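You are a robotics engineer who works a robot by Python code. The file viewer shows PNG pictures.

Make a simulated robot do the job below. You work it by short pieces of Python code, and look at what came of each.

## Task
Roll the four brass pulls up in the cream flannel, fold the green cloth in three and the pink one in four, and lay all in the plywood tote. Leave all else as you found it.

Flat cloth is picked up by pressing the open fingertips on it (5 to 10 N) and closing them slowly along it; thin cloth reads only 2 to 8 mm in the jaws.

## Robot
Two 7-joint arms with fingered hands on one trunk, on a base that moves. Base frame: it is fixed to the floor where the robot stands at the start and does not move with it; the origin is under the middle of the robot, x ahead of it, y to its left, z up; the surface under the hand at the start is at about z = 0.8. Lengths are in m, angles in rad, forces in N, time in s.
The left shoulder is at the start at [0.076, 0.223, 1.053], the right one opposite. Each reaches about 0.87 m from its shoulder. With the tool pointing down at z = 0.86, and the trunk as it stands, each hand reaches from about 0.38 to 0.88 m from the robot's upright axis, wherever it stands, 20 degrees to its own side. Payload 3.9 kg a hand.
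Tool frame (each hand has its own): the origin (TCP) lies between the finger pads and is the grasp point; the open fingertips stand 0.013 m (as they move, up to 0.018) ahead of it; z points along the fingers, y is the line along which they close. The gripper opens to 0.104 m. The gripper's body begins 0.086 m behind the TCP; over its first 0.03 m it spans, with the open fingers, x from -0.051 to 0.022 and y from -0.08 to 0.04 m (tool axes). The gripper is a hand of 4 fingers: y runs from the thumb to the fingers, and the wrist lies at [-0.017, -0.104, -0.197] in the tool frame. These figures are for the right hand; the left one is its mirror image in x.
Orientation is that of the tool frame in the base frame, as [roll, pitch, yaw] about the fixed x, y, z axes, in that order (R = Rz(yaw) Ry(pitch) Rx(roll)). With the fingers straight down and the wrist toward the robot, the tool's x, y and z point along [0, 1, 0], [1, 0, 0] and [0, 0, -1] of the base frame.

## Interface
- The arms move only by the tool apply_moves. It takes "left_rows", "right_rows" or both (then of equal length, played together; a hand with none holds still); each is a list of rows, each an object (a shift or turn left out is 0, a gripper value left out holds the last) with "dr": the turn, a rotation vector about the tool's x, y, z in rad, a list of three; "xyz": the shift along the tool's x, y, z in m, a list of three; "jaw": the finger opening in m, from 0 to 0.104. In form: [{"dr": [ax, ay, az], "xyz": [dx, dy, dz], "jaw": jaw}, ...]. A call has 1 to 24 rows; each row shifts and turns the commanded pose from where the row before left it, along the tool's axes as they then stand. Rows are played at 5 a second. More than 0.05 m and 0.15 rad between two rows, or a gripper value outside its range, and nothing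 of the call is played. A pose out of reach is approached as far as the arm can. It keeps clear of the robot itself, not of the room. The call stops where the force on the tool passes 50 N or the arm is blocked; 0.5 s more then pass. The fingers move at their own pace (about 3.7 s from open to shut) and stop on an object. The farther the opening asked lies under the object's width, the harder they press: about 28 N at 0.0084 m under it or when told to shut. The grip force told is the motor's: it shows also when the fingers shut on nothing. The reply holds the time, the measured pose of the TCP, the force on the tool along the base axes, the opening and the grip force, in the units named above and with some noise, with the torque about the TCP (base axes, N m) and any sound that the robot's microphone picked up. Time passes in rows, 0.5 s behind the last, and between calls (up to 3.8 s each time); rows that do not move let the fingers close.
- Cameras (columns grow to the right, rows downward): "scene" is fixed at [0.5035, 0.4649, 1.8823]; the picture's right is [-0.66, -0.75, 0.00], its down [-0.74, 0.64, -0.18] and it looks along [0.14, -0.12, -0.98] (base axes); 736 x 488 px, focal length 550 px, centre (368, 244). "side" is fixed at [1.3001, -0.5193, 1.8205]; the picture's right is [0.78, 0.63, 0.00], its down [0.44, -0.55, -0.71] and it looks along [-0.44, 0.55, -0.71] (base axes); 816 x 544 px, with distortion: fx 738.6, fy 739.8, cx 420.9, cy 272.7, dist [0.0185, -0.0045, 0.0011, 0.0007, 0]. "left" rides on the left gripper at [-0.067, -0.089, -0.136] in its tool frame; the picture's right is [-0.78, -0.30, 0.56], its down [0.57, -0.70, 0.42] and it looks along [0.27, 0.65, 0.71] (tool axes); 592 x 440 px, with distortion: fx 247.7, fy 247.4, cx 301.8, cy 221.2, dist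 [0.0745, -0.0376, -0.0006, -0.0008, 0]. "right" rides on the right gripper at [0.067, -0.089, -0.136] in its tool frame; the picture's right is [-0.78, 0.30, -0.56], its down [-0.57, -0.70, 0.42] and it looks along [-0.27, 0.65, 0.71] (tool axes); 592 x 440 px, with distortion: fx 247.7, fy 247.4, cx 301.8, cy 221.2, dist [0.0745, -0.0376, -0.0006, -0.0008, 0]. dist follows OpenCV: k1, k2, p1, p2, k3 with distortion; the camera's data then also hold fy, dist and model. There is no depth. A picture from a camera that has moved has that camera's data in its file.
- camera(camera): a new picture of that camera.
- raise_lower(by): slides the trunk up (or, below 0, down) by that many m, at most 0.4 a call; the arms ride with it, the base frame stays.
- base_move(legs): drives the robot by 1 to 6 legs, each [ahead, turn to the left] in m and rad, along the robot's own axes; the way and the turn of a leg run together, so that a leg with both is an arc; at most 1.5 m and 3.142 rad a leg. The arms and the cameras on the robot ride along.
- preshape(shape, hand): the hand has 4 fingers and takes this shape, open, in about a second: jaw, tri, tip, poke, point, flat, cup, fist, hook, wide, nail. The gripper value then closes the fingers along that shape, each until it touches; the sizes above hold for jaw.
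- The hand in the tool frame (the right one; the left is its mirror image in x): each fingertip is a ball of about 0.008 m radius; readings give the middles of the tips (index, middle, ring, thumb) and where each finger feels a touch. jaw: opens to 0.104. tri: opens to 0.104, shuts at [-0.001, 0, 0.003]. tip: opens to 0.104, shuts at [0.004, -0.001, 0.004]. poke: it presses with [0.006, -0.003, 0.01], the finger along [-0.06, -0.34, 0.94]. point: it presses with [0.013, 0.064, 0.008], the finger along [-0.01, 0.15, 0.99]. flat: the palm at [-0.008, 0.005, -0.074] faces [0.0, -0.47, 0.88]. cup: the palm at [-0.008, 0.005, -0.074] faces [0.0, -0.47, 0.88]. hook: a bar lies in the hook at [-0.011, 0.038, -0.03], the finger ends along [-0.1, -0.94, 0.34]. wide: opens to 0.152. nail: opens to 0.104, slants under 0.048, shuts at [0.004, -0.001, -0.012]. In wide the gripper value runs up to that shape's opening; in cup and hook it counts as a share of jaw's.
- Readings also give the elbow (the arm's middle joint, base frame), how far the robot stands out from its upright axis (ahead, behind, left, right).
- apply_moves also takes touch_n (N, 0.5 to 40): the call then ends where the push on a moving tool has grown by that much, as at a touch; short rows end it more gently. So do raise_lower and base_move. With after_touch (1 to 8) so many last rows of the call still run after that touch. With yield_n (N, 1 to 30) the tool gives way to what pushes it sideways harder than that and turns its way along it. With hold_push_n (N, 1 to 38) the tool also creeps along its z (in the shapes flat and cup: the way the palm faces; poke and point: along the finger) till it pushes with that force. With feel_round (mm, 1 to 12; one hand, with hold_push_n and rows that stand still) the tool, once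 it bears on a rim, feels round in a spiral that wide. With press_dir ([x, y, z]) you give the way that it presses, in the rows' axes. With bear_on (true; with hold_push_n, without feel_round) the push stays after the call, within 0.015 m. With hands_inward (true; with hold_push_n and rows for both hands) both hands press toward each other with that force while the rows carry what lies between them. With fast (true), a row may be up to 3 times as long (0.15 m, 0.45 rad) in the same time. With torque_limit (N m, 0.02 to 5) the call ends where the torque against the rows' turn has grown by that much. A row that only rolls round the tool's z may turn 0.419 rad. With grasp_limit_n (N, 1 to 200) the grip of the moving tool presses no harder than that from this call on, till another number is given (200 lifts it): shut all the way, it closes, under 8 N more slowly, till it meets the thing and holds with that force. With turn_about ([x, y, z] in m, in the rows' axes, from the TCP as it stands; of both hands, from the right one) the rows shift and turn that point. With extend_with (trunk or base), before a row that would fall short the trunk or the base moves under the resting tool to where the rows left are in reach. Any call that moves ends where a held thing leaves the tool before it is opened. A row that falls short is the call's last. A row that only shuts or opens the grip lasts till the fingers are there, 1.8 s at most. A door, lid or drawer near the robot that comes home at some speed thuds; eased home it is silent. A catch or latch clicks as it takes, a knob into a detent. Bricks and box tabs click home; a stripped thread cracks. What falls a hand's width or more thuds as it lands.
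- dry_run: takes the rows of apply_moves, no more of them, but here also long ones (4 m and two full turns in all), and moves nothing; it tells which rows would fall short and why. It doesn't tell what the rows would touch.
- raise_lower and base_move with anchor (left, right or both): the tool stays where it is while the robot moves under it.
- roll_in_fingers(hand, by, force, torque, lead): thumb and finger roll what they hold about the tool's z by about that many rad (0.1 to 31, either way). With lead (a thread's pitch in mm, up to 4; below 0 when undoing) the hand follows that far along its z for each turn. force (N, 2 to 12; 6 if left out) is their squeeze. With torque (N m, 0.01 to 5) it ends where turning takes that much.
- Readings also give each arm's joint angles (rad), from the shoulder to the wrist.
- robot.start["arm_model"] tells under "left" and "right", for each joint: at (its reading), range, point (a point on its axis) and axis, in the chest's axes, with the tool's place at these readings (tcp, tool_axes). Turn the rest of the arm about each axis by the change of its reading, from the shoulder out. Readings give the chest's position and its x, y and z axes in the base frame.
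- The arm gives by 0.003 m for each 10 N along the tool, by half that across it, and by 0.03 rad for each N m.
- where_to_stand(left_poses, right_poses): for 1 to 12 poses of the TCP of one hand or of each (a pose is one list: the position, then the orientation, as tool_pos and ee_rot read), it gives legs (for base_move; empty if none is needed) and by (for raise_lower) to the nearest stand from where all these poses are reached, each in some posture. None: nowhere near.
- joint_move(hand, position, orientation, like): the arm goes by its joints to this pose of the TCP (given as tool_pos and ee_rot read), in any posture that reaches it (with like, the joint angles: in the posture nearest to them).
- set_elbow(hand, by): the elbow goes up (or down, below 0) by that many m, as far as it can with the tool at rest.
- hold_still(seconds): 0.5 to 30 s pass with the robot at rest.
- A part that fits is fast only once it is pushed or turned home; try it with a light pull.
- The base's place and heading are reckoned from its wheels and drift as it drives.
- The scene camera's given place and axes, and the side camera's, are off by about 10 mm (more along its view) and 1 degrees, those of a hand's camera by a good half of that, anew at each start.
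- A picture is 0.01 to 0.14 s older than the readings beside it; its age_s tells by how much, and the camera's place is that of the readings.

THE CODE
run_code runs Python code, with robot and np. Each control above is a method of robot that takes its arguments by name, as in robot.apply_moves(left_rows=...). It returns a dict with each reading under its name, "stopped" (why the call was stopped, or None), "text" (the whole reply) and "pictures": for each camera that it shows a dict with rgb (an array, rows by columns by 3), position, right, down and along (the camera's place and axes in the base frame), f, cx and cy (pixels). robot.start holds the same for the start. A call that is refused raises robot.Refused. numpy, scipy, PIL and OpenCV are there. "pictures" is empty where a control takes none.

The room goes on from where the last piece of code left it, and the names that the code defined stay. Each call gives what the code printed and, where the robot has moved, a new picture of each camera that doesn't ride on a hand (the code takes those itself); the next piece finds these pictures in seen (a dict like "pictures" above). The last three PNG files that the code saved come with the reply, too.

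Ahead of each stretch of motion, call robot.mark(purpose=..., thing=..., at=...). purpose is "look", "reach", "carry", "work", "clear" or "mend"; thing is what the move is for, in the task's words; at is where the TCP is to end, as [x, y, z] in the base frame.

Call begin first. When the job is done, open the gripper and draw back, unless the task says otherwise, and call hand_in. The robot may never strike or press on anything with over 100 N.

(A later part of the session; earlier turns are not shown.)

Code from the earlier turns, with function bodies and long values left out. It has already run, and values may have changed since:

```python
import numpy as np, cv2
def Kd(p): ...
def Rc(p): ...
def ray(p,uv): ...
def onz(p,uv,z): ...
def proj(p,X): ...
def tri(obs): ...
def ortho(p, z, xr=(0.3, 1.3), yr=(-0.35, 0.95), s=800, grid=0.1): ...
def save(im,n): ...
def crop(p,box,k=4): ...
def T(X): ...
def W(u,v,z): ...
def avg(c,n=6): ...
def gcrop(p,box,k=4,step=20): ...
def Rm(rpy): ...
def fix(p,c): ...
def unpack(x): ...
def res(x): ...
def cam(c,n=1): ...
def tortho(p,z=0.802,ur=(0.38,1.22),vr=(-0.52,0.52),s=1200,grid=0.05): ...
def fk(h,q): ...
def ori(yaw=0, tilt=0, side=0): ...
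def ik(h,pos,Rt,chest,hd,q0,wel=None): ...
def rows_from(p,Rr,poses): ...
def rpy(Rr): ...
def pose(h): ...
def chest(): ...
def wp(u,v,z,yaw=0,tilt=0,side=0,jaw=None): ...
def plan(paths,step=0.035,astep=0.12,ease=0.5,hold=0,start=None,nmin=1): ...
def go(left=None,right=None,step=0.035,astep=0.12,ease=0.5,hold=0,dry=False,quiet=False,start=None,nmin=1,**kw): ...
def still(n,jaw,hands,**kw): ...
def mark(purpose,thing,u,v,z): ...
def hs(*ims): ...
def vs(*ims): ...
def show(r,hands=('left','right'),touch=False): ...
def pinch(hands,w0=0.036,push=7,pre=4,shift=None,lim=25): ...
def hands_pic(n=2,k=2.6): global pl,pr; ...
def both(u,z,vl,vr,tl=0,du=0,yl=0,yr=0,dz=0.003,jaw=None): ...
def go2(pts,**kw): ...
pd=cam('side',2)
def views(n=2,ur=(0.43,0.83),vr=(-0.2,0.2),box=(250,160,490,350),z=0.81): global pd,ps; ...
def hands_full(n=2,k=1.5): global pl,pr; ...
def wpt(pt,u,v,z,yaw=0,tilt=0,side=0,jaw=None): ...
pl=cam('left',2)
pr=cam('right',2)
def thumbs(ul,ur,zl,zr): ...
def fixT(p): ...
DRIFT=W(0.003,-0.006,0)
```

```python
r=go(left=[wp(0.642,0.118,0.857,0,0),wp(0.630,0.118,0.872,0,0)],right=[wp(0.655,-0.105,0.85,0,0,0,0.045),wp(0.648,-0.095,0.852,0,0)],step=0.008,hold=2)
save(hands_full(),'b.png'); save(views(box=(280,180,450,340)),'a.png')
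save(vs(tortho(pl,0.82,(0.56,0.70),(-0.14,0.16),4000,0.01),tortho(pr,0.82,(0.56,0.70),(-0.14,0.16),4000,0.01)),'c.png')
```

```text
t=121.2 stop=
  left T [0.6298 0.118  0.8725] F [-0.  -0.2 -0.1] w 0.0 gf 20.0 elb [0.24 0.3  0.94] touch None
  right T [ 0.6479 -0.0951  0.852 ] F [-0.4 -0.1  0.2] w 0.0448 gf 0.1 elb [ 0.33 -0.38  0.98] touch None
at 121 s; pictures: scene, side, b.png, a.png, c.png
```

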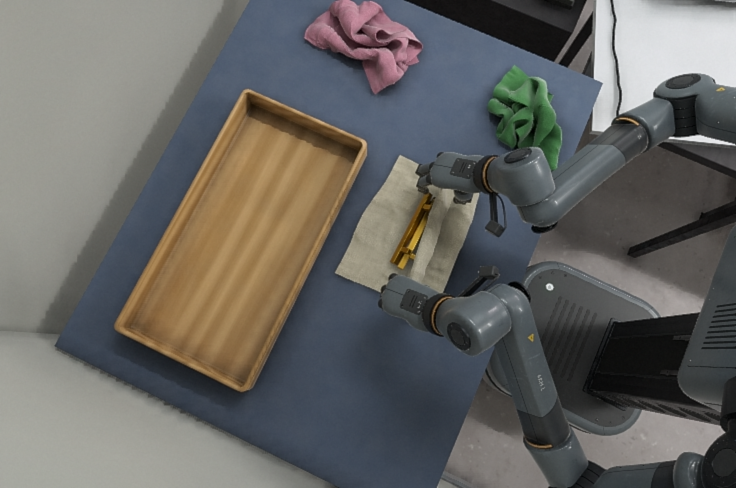

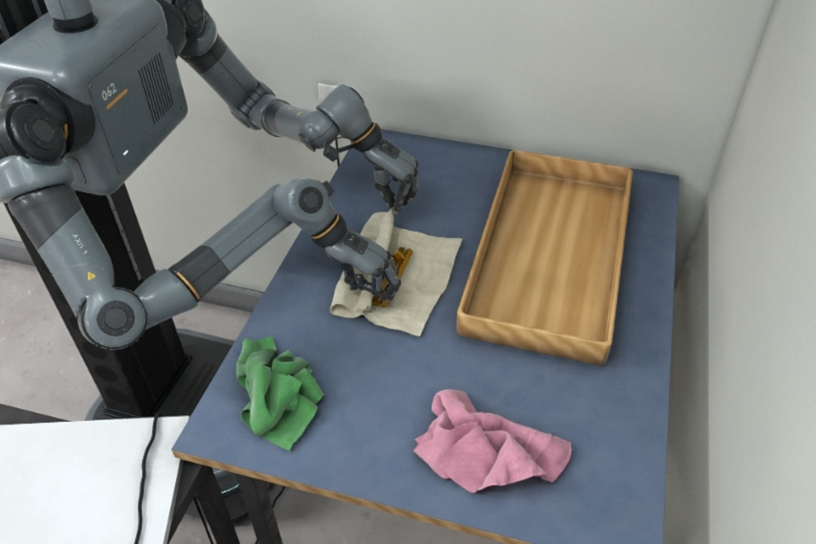

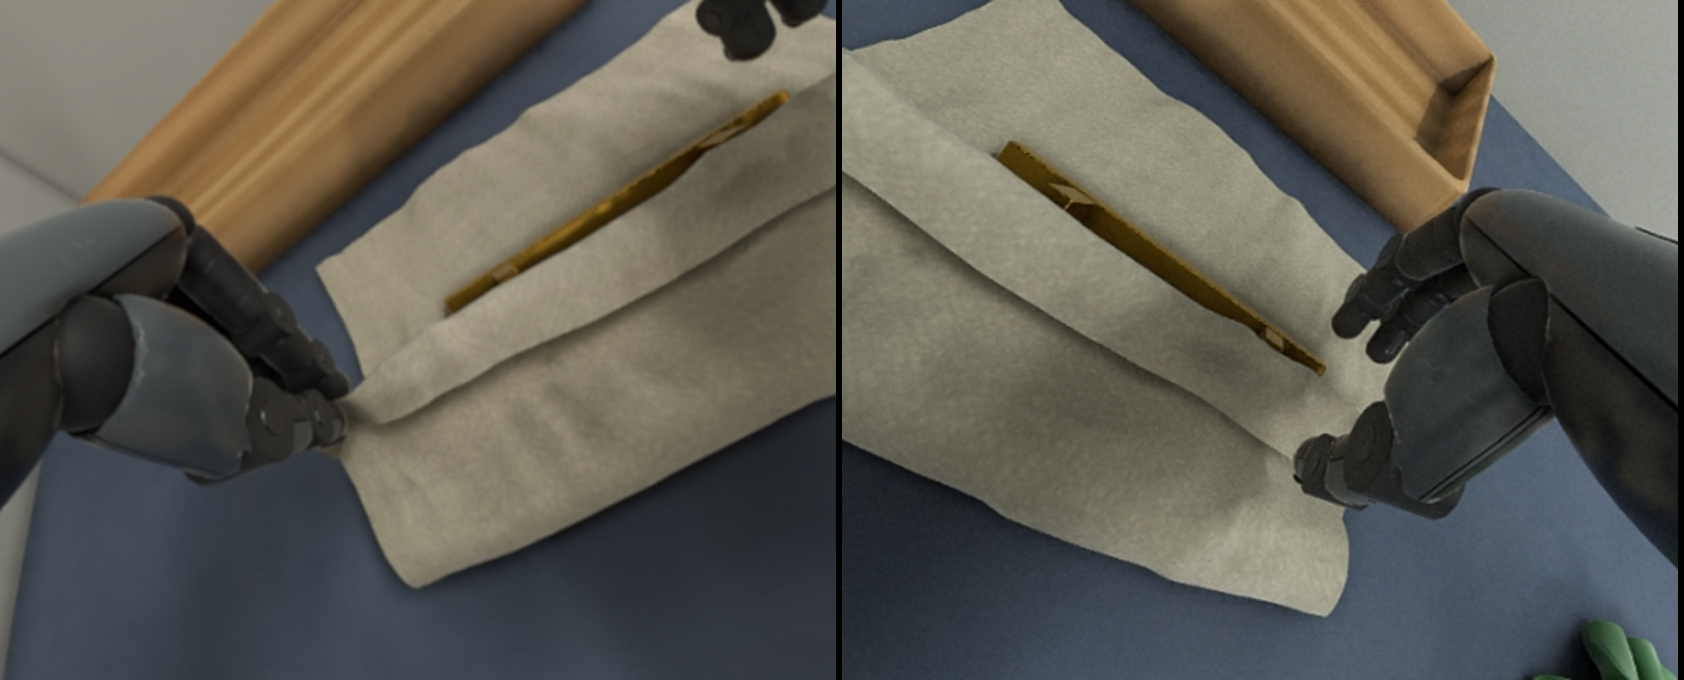

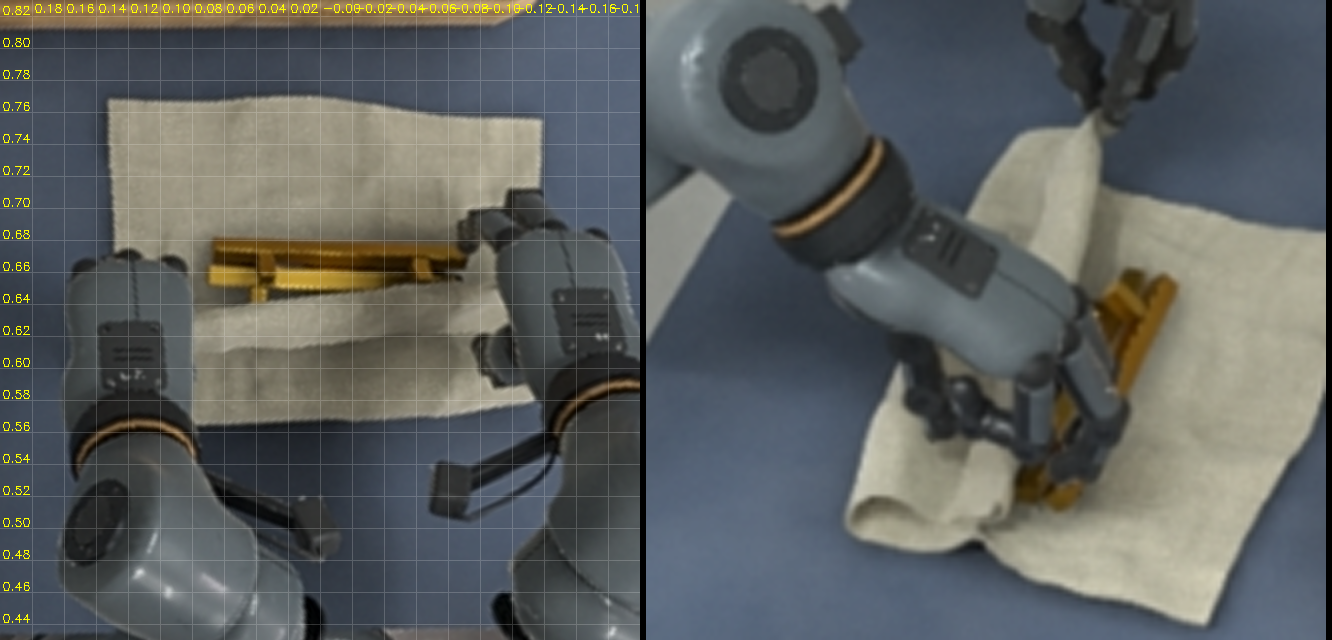

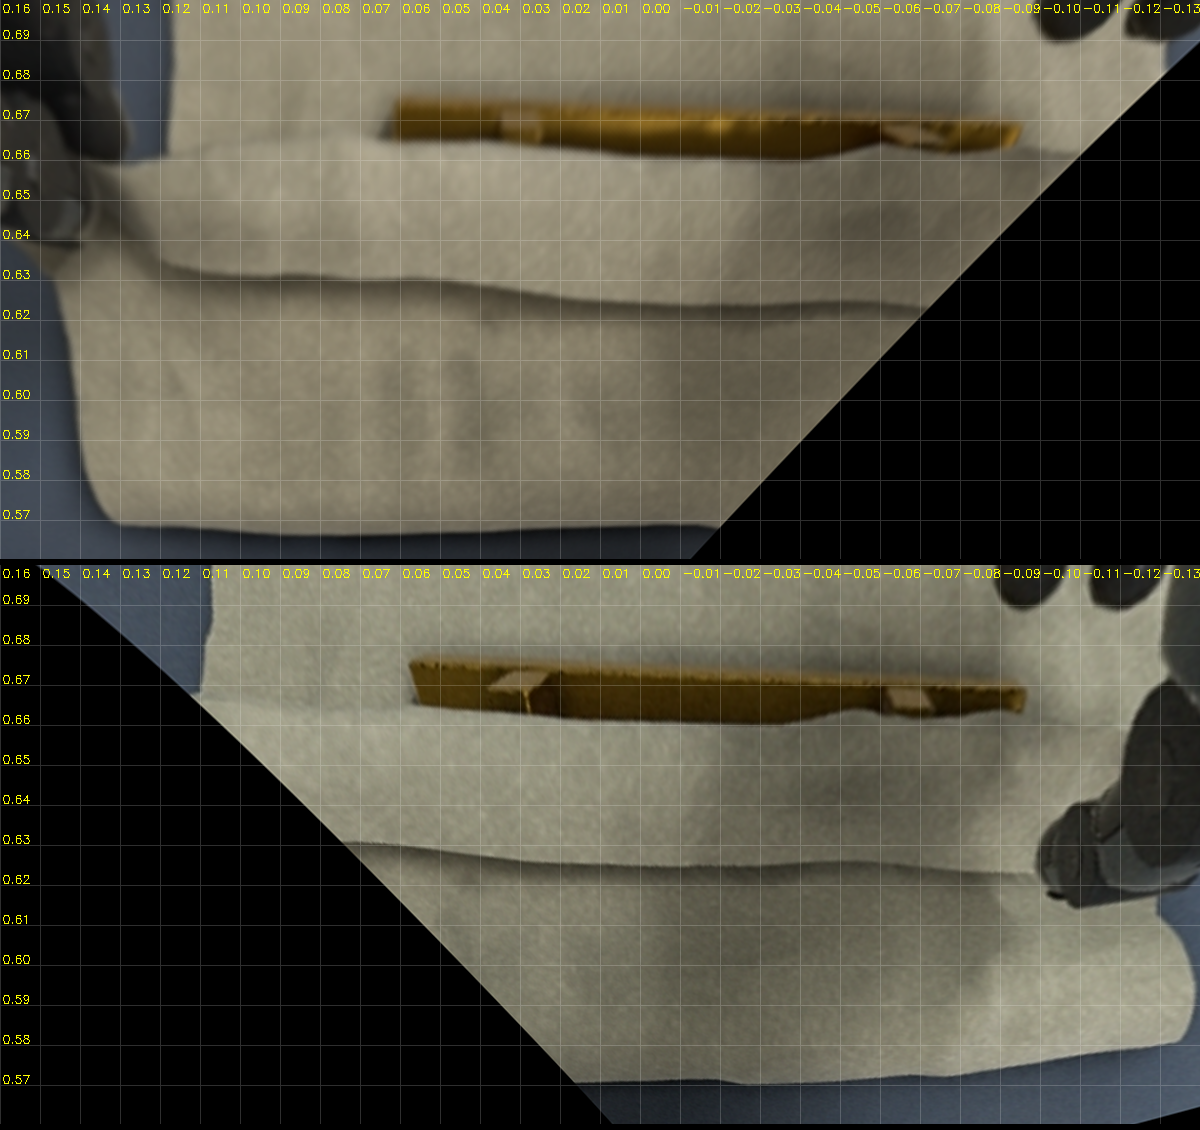

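```python
for z in (0.81,0.82): print([T(onz(fixT(pd),uv,z)) for uv in [(362,309.5),(370,308),(369,301)]])
r=go(right=[wp(0.641,-0.104,0.836,-18),wp(0.640,-0.104,0.8205,-18)],step=0.009)
r=still(2,0.0,('right',))
r=go(left=wp(0.622,0.117,0.874,0,0),right=wp(0.628,-0.107,0.855,-10),step=0.01)
save(hands_full(),'b.png'); save(views(box=(280,180,450,340)),'a.png')
```

```text
[array([ 0.6393, -0.1204,  0.81  ]), array([ 0.6524, -0.1126,  0.81  ]), array([ 0.6448, -0.0963,  0.81  ])]
[array([ 0.6429, -0.1288,  0.82  ]), array([ 0.6558, -0.1212,  0.82  ]), array([ 0.6483, -0.1051,  0.82  ])]
t=122.7 stop=
  right T [ 0.6402 -0.1039  0.8205] F [-0.3 -0.2  0.2] w 0.0448 gf 0.1 elb [ 0.32 -0.35  0.96] touch None
t=125.6 stop=
  right T [ 0.6401 -0.1043  0.8208] F [-0.3 -0.1  0.4] w 0.0 gf 12.3 elb [ 0.32 -0.35  0.96] touch None
t=127.2 stop=
  left T [0.6214 0.1166 0.8739] F [0.2 0.2 0.1] w 0.0 gf 20.0 elb [0.24 0.3  0.94] touch None
  right T [ 0.6273 -0.1071  0.8543] F [ 0.1 -0.  -0.2] w 0.0 gf 18.8 elb [ 0.32 -0.37  0.96] touch None
at 129 s; pictures: scene, side, b.png, a.png
```

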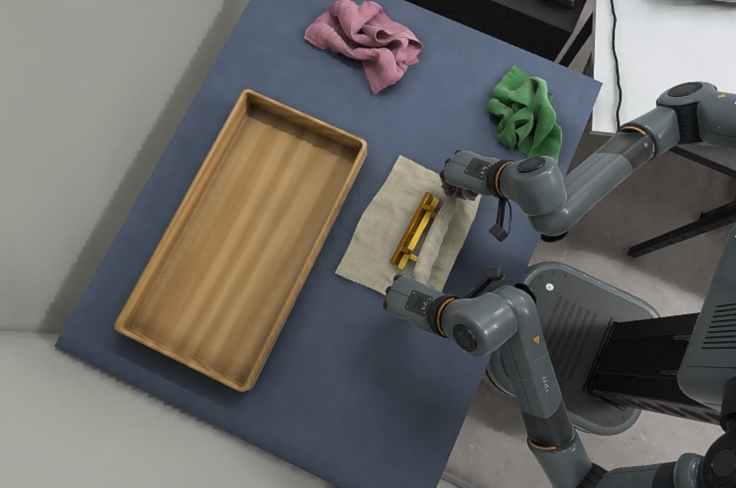

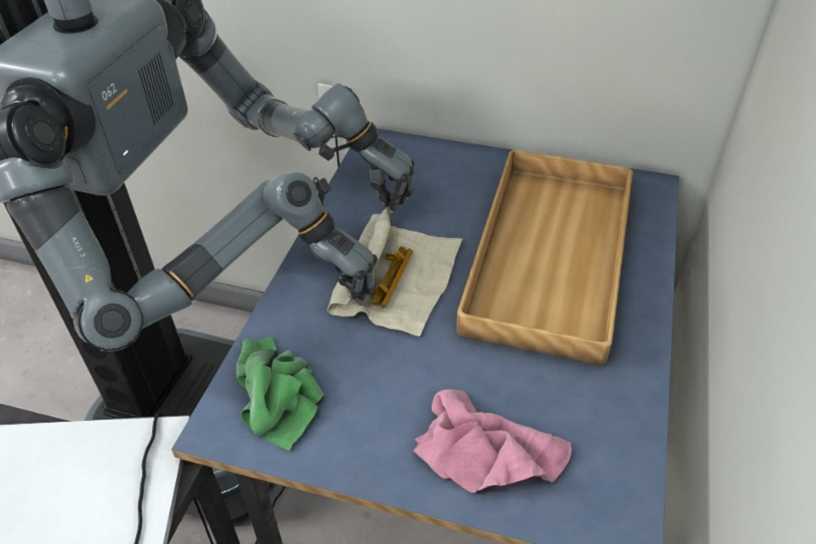

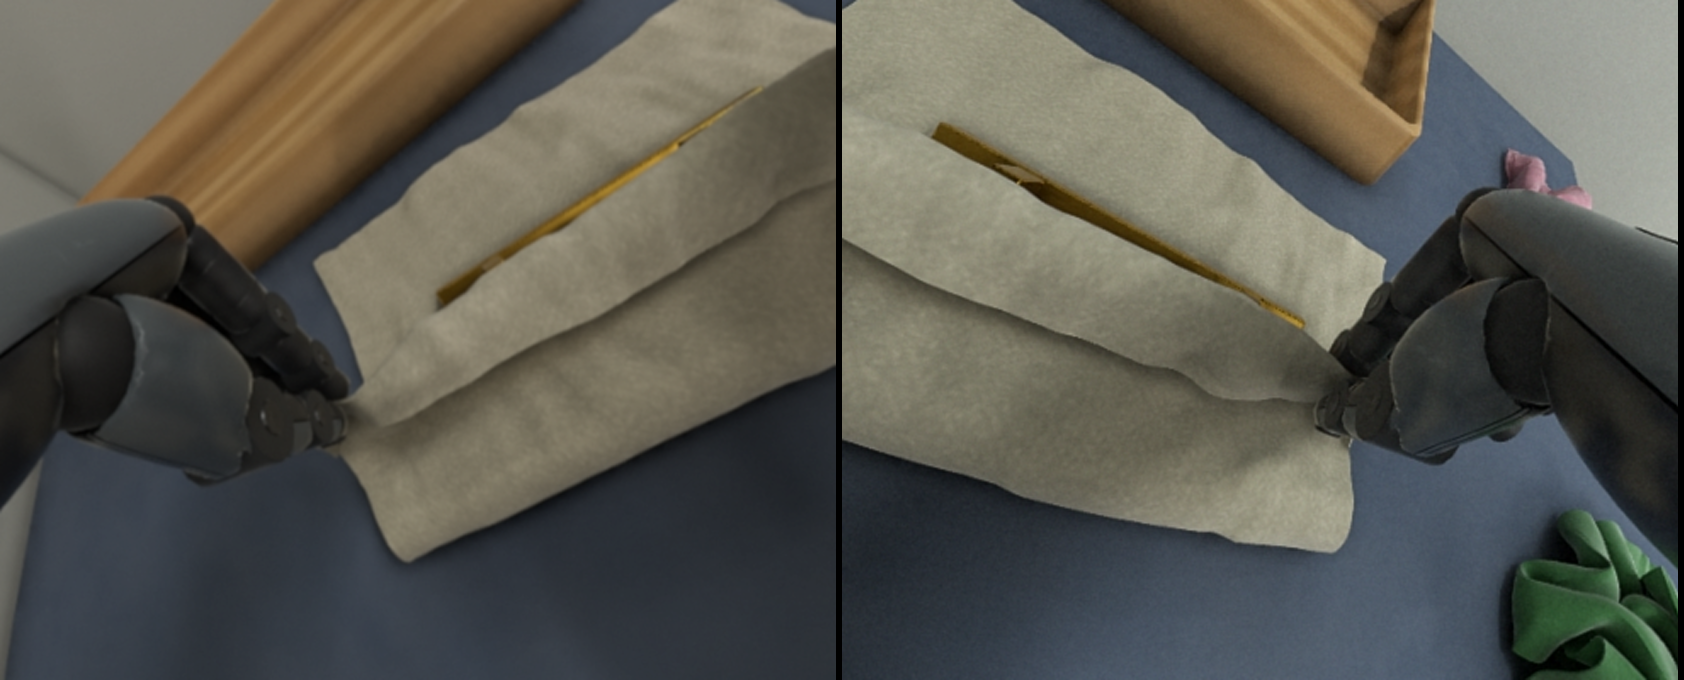

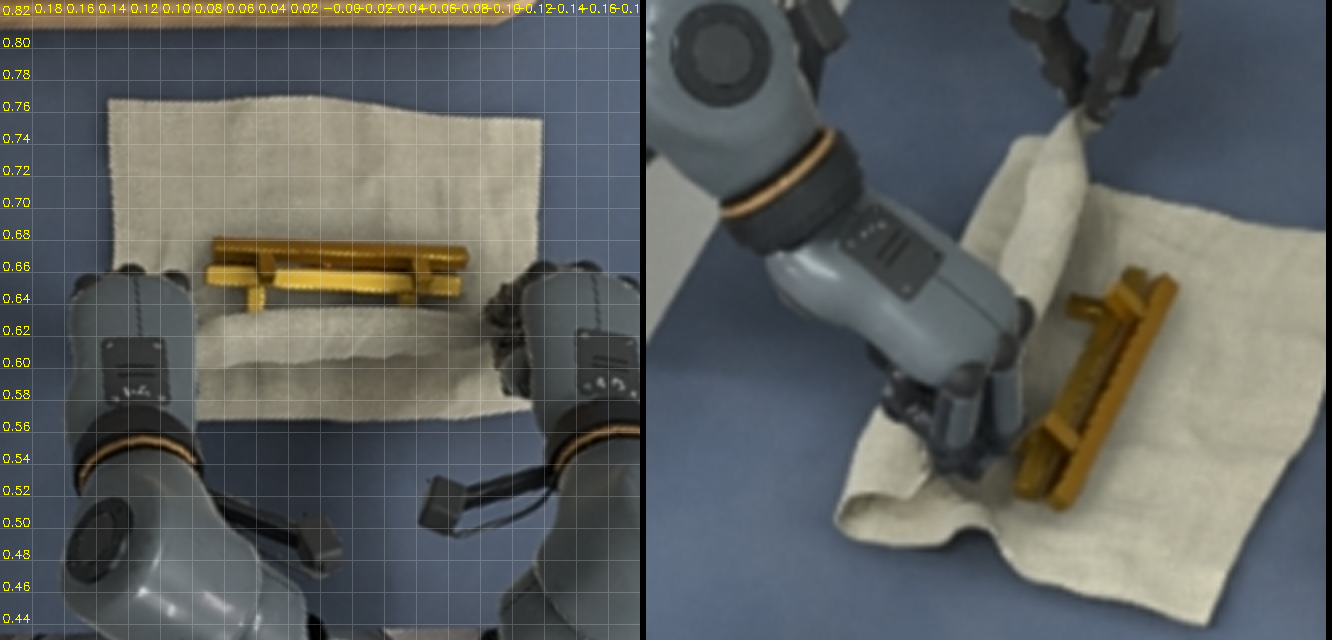

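```python
mark('mend','cream flannel',0.487,0.117,0.82)
r=go(left=[wp(0.58,0.117,0.895,0,0),wp(0.52,0.118,0.878,0,-4),wp(0.486,0.119,0.826,0,-8)],right=[wp(0.58,-0.108,0.895,0,0),wp(0.52,-0.108,0.88,0,-4),wp(0.486,-0.108,0.83,0,-8)],step=0.016)
save(hands_full(),'b.png'); save(views(box=(250,170,450,350)),'a.png')
```

```text
t=132.1 stop=
  left T [0.4858 0.1188 0.8257] F [ 0.5 -0.2  0.4] w 0.0 gf 20.0 elb [0.13 0.32 0.94] touch None
  right T [ 0.486  -0.1084  0.8308] F [0.3 0.2 0.1] w 0.0 gf 20.1 elb [ 0.24 -0.42  0.95] touch None
at 134 s; pictures: scene, side, b.png, a.png
```

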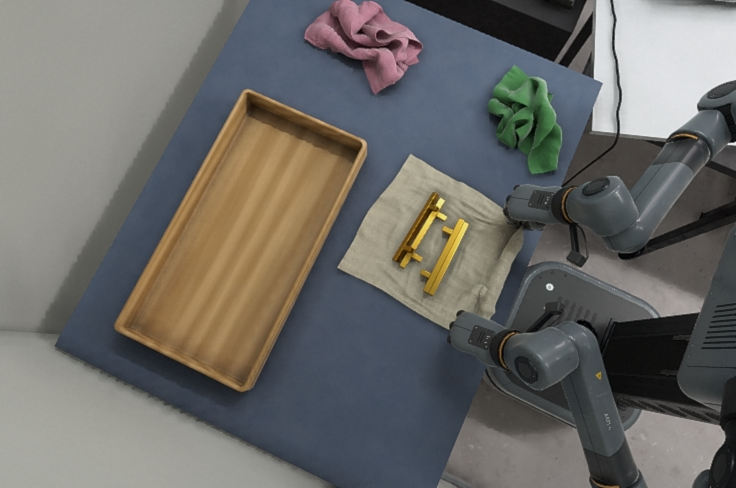

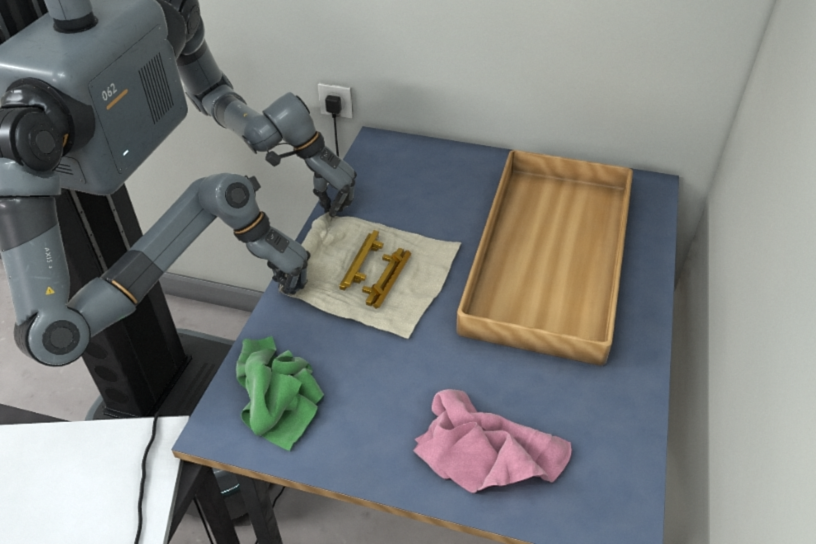

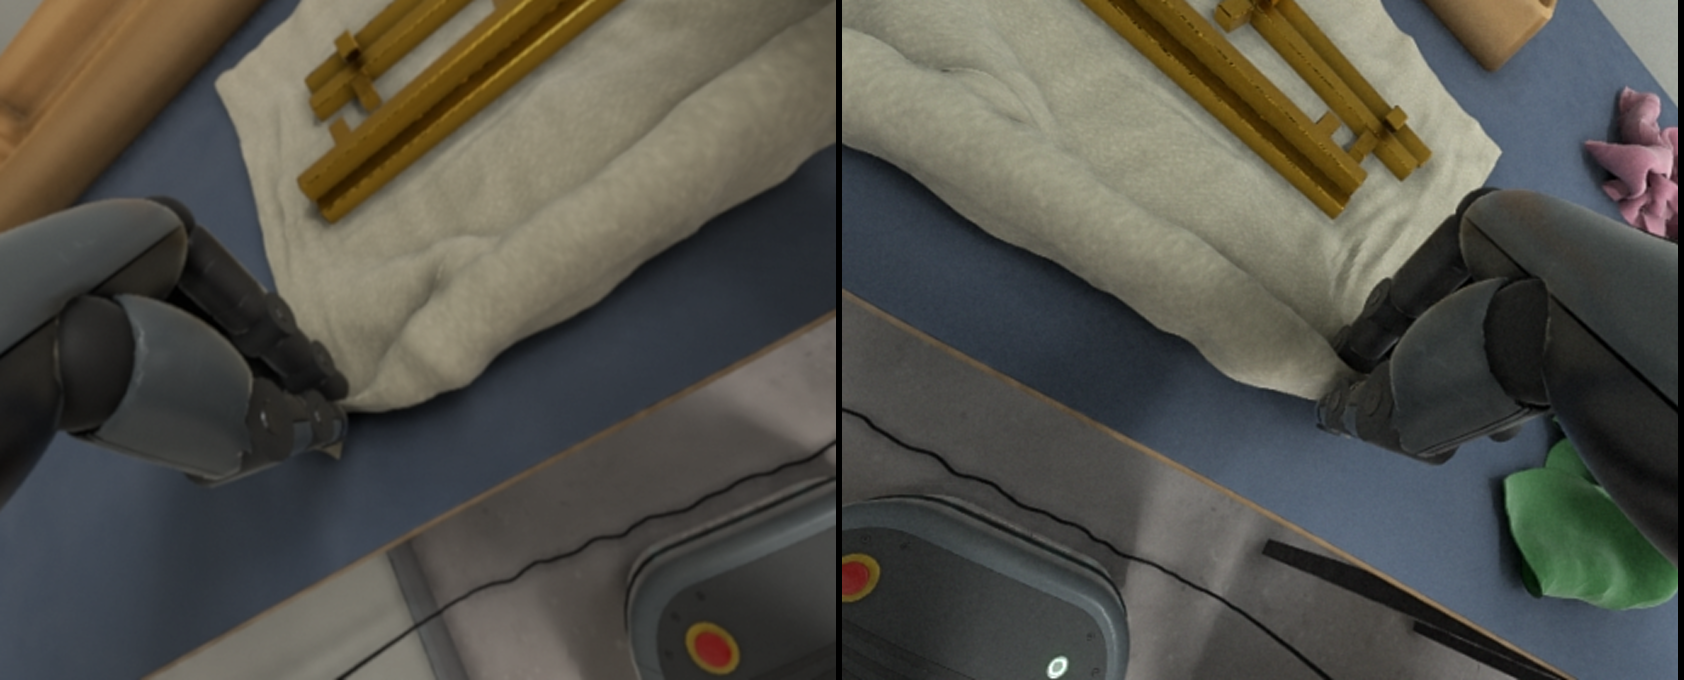

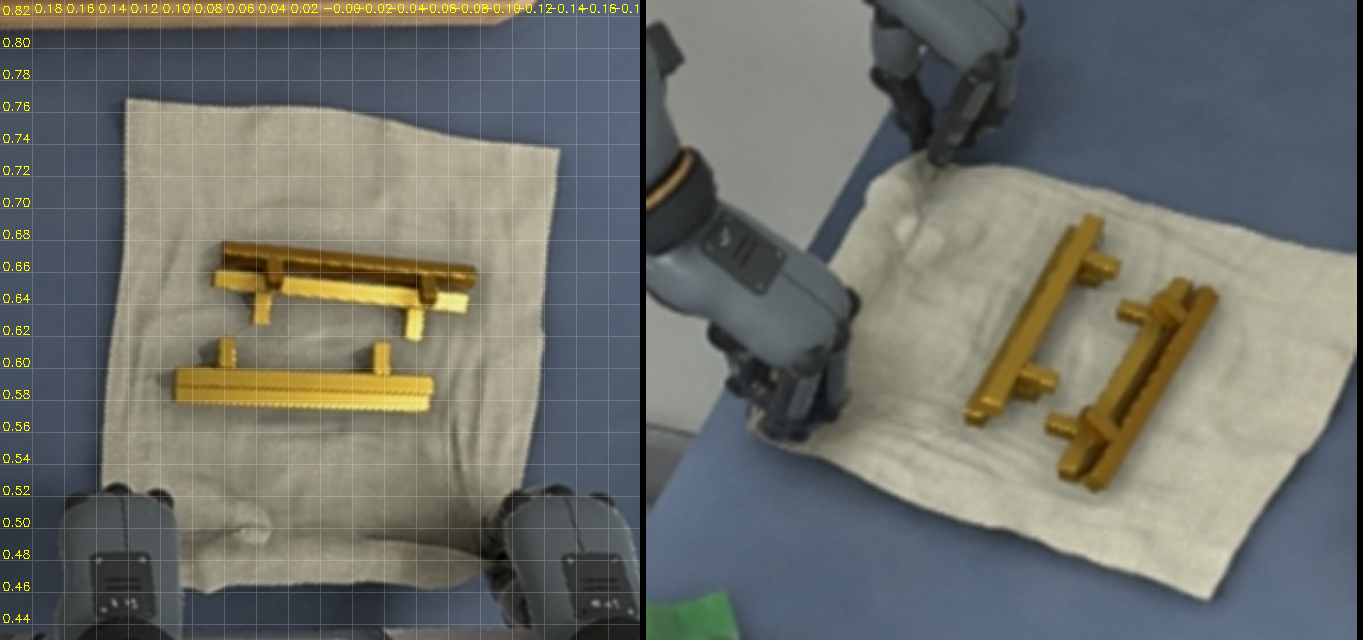

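```python
r=go(left=wp(0.490,0.119,0.818,0,-4),right=wp(0.490,-0.108,0.822,0,-4),step=0.006,quiet=True)
r=still(2,0.032,('left','right'))
mark('mend','brass pulls',0.586,0.006,0.814)
r=go(left=[wp(0.492,0.118,0.85,0,-2),wp(0.55,0.055,0.865,-1,0,0,0.04),wp(0.586,0.006,0.85,-2)],right=[wp(0.492,-0.11,0.853,0,-2),wp(0.56,-0.17,0.875,0),wp(0.62,-0.19,0.875,0)],step=[0.014,0.03,0.025])
pl=cam('left',3);pr=cam('right',3);ps=cam('scene',2)
save(hs(vs(tortho(pl,0.812,(0.54,0.70),(-0.14,0.15),2800,0.01),tortho(pl,0.823,(0.54,0.70),(-0.14,0.15),2800,0.01)),vs(tortho(pr,0.812,(0.54,0.70),(-0.14,0.15),2800,0.01),tortho(fixT(ps),0.812,(0.54,0.70),(-0.14,0.15),2800,0.01))),'a.png')
save(hands_full(),'b.png')
```

```text
t=138.0 stop=
  left T [0.4902 0.1194 0.8187] F [ 0.4 -0.2  0.3] w 0.0329 gf 0.1 elb [0.12 0.32 0.94] touch None
  right T [ 0.4901 -0.1078  0.8222] F [-0.2 -0.6 -0. ] w 0.0326 gf 0.0 elb [ 0.23 -0.42  0.96] touch None
t=140.5 stop=
  left T [0.587  0.0059 0.8496] F [0.  0.  0.3] w 0.0396 gf 0.1 elb [0.25 0.25 0.92] touch None
  right T [ 0.6197 -0.1912  0.875 ] F [-0.  -0.5  0.1] w 0.0326 gf 0.0 elb [ 0.28 -0.45  0.99] touch None
at 140 s; pictures: scene, side, a.png, b.png
```

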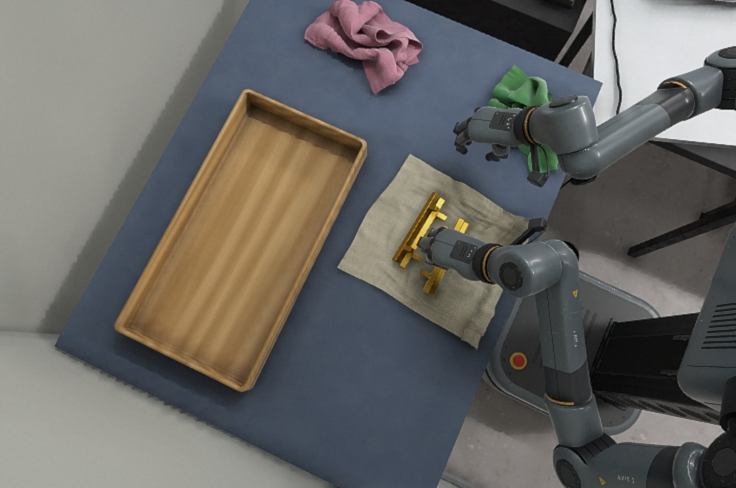

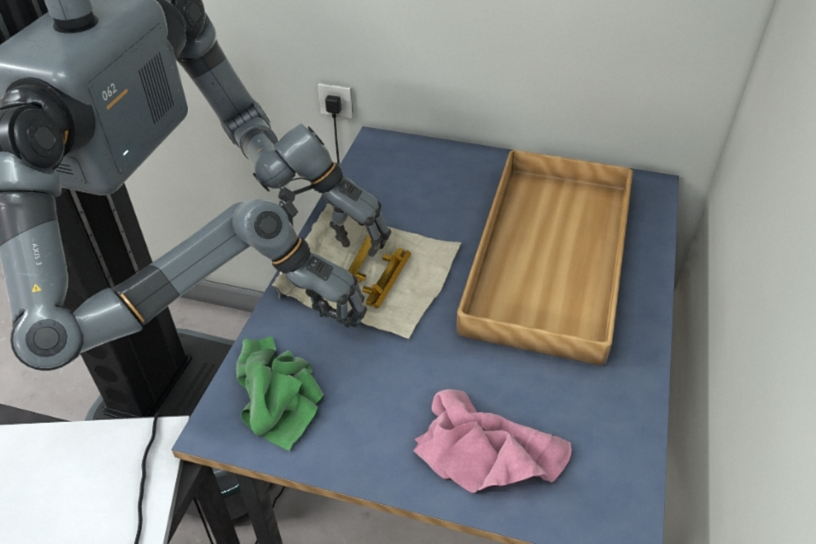

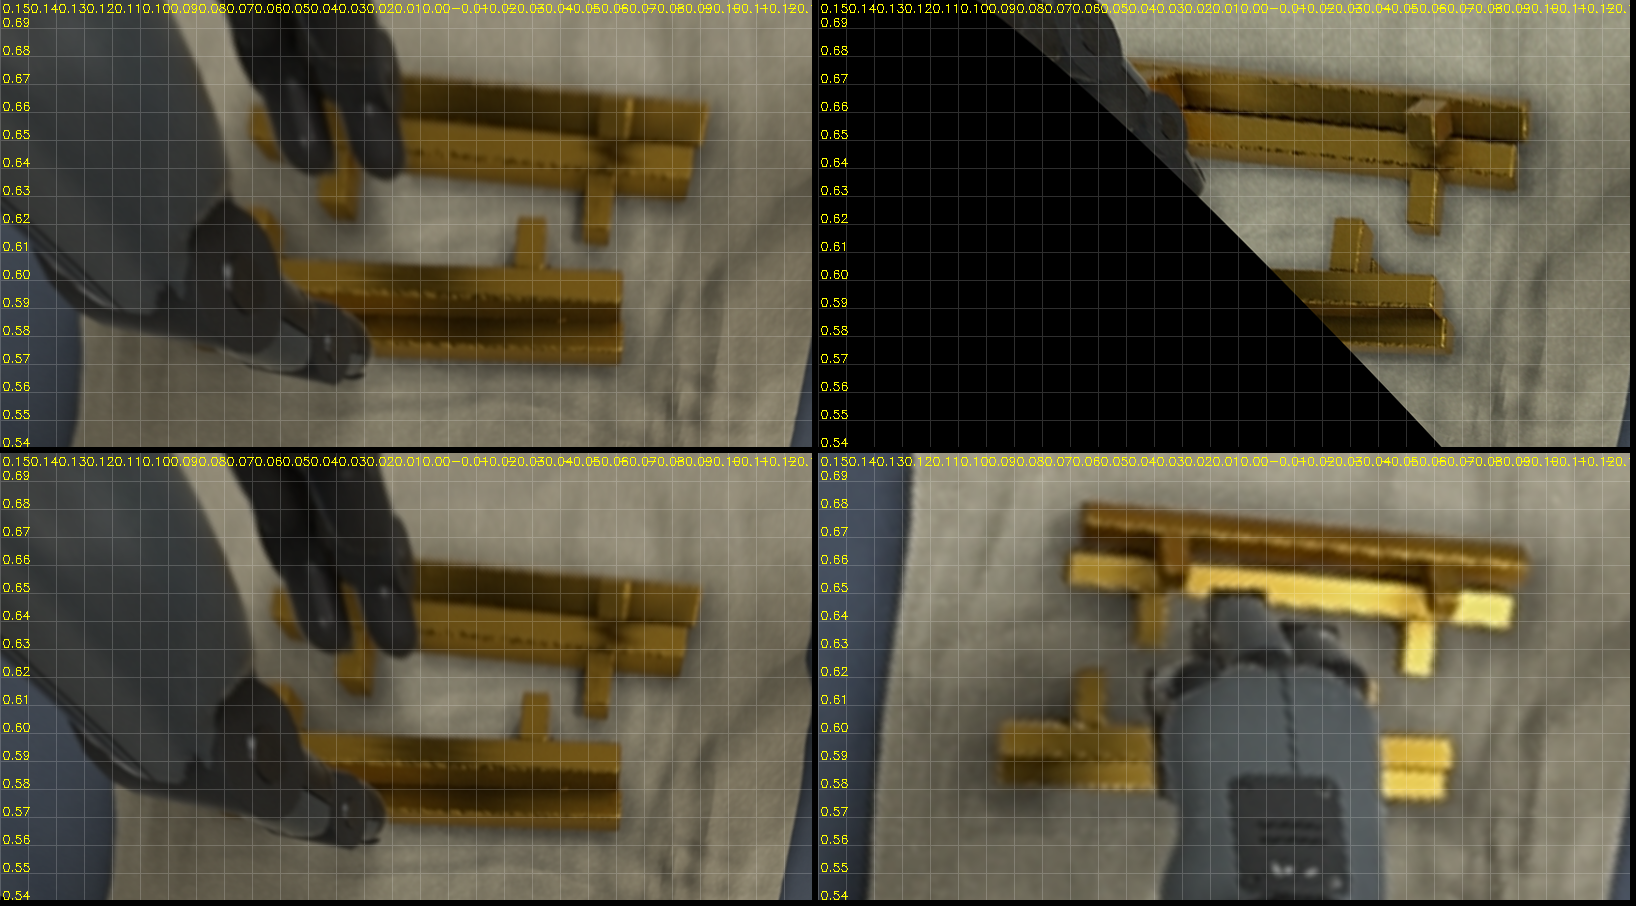

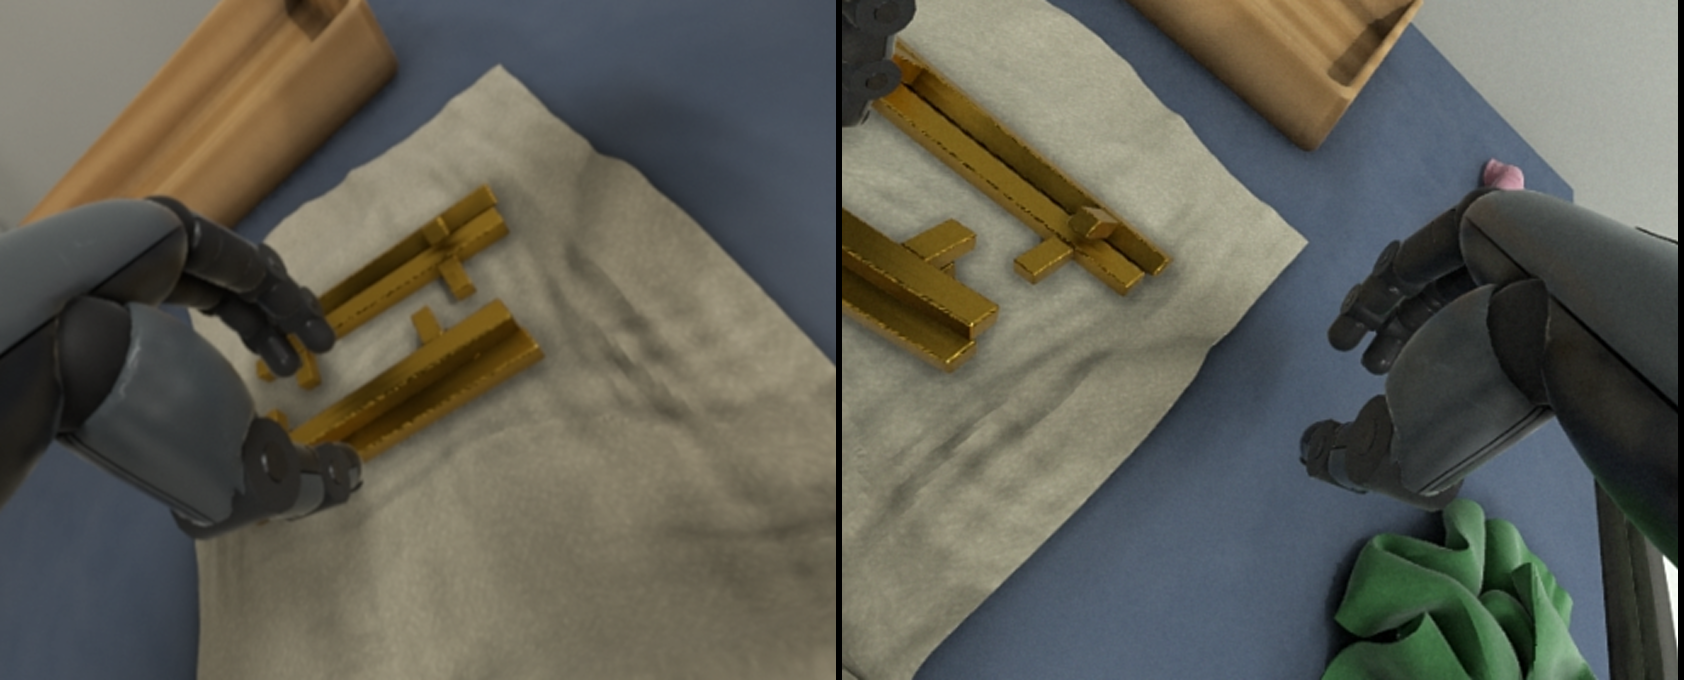

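```python
r=go(left=wp(0.587,0.007,0.8142,-3.5),step=0.012)
r=still(2,0.0,('left',),grasp_limit_n=12); print(r['left_touch'])
r=go(left=[wp(0.590,0.007,0.8168,-3.8),wp(0.612,0.005,0.8168,-6)],step=[0.003,0.007])
pl=cam('left',2);pr=cam('right',2);ps=cam('scene',2)
save(hs(vs(tortho(pl,0.812,(0.56,0.70),(-0.14,0.15),2800,0.01),tortho(pl,0.823,(0.56,0.70),(-0.14,0.15),2800,0.01)),vs(crop(pr,(0,100,250,260),3),tortho(fixT(ps),0.812,(0.56,0.70),(-0.14,0.15),2800,0.01))),'a.png')
```

```text
t=141.9 stop=
  left T [0.5859 0.0071 0.814 ] F [0.2 0.1 0. ] w 0.0396 gf 0.1 elb [0.23 0.25 0.92] touch None
t=145.2 stop=
  left T [0.5862 0.0072 0.8141] F [0.  0.  0.2] w 0.0074 gf 12.1 elb [0.23 0.25 0.92] touch xx-x
[[-0.0071, 0.0001, 0.0034], [0.0104, -0.0002, 0.003], None, [0.0002, -0.0116, 0.0028]]
t=146.8 stop=
  left T [0.6125 0.0046 0.8176] F [-0.2 -0.1 -1.6] w 0.0074 gf 11.6 elb [0.26 0.25 0.92] touch xx-x
at 147 s; pictures: scene, side, a.png
```

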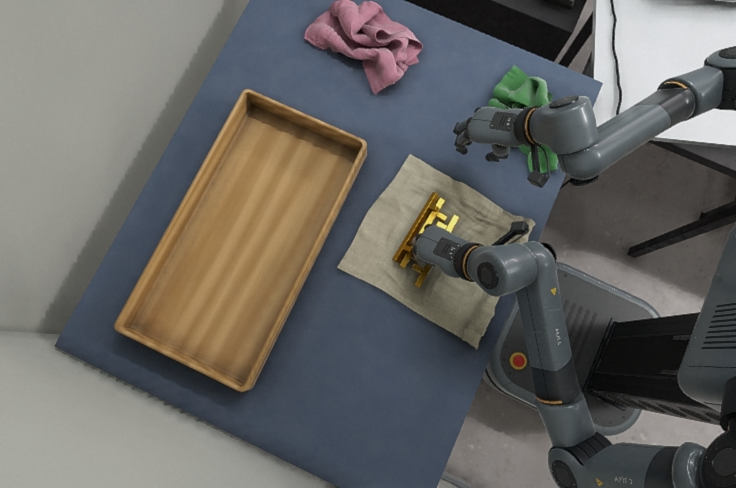

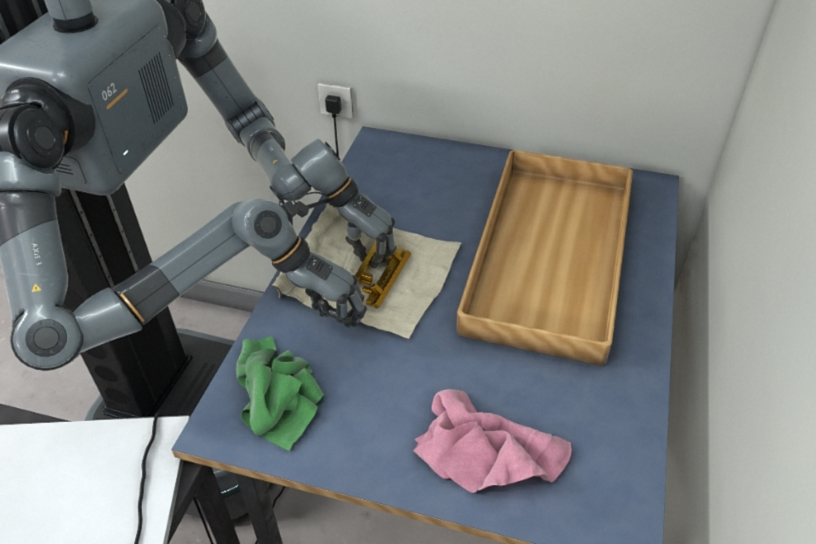

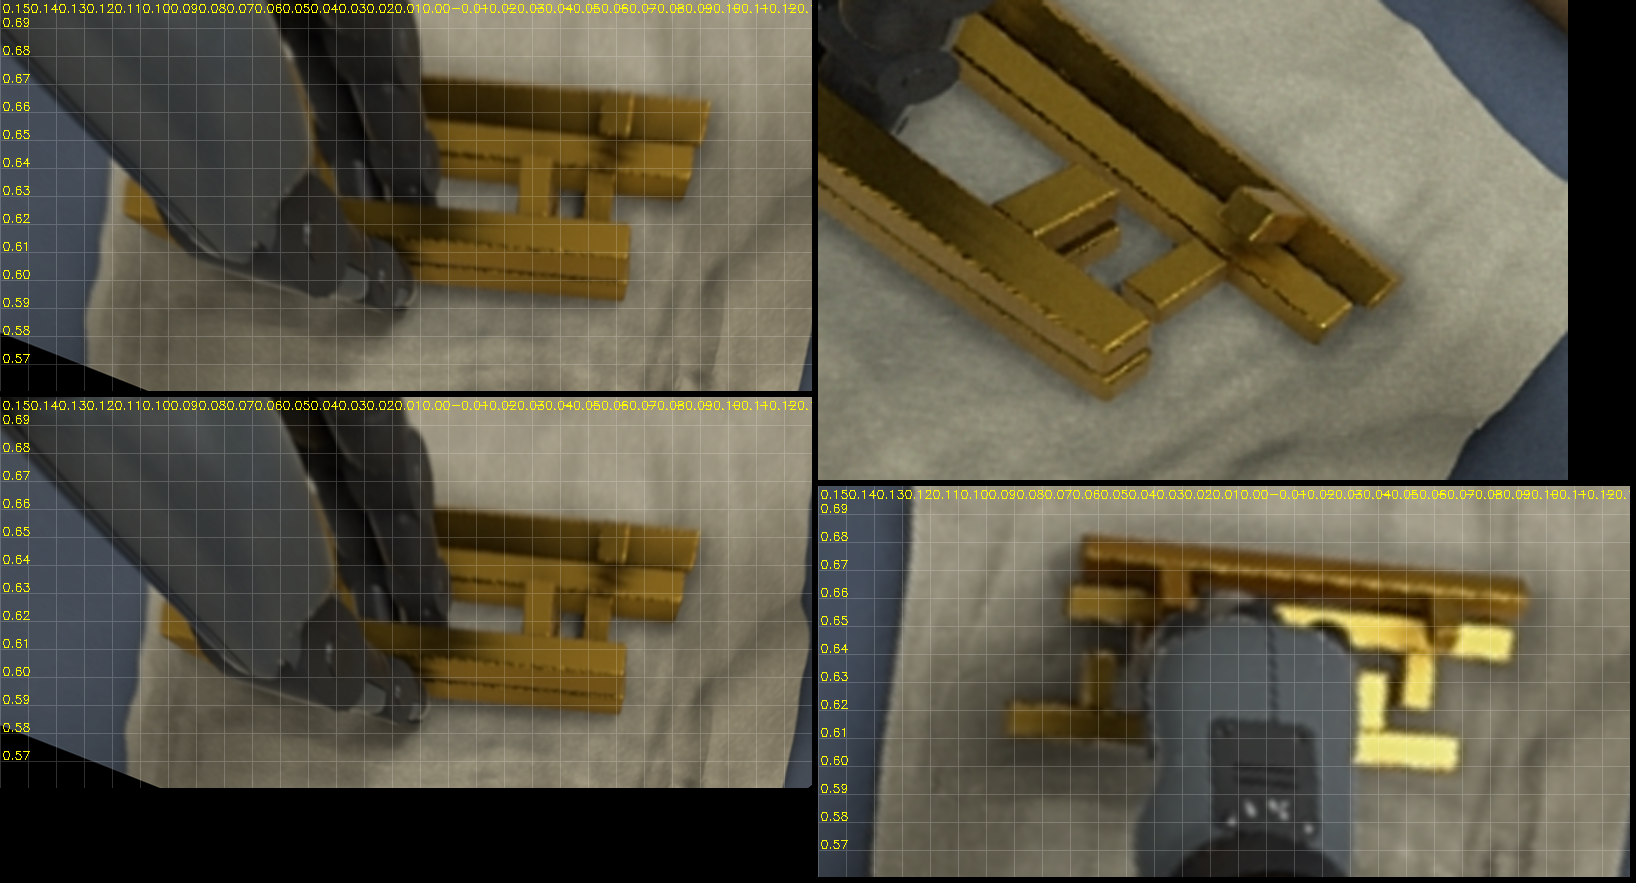

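```python
r=go(left=wp(0.6125,0.0046,0.8138,-6),step=0.002,ease=0,quiet=True)
r=still(2,0.018,('left',))
mark('mend','brass pull',0.655,-0.012,0.83)
TH2=np.array([0,-0.018,0.004])
r=go(left=[wp(0.614,0.0046,0.842,-6),wpt(TH2,0.640,-0.008,0.838,-5,8),wpt(TH2,0.654,-0.014,0.826,-5,14)],step=[0.012,0.012,0.006])
r=go(left=wpt(TH2,0.654,-0.014,0.815,-5,14),step=0.002,ease=0,touch_n=2.0)
pl=cam('left',2);pr=cam('right',2)
save(hs(crop(pl,(200,140,460,360),3),crop(pr,(0,60,250,260),3.3)),'a.png')
```

```text
t=149.2 stop=
  left T [0.6117 0.0046 0.8139] F [-0.1 -0.1 -0.1] w 0.0192 gf 0.0 elb [0.25 0.25 0.92] touch -x-x
t=151.9 stop=
  left T [ 0.6708 -0.015   0.8339] F [-0.9  0.5 -0.4] w 0.0189 gf 0.1 elb [0.27 0.24 0.92] touch None
t=153.4 stop=stopped in row 5 (left hand): the force on the tool changed by as much as was asked; the c
  left T [ 0.6708 -0.0162  0.8287] F [-0.9  0.3  0.3] w 0.0189 gf 0.1 elb [0.27 0.24 0.92] touch ---x
at 153 s; pictures: scene, side, a.png
```

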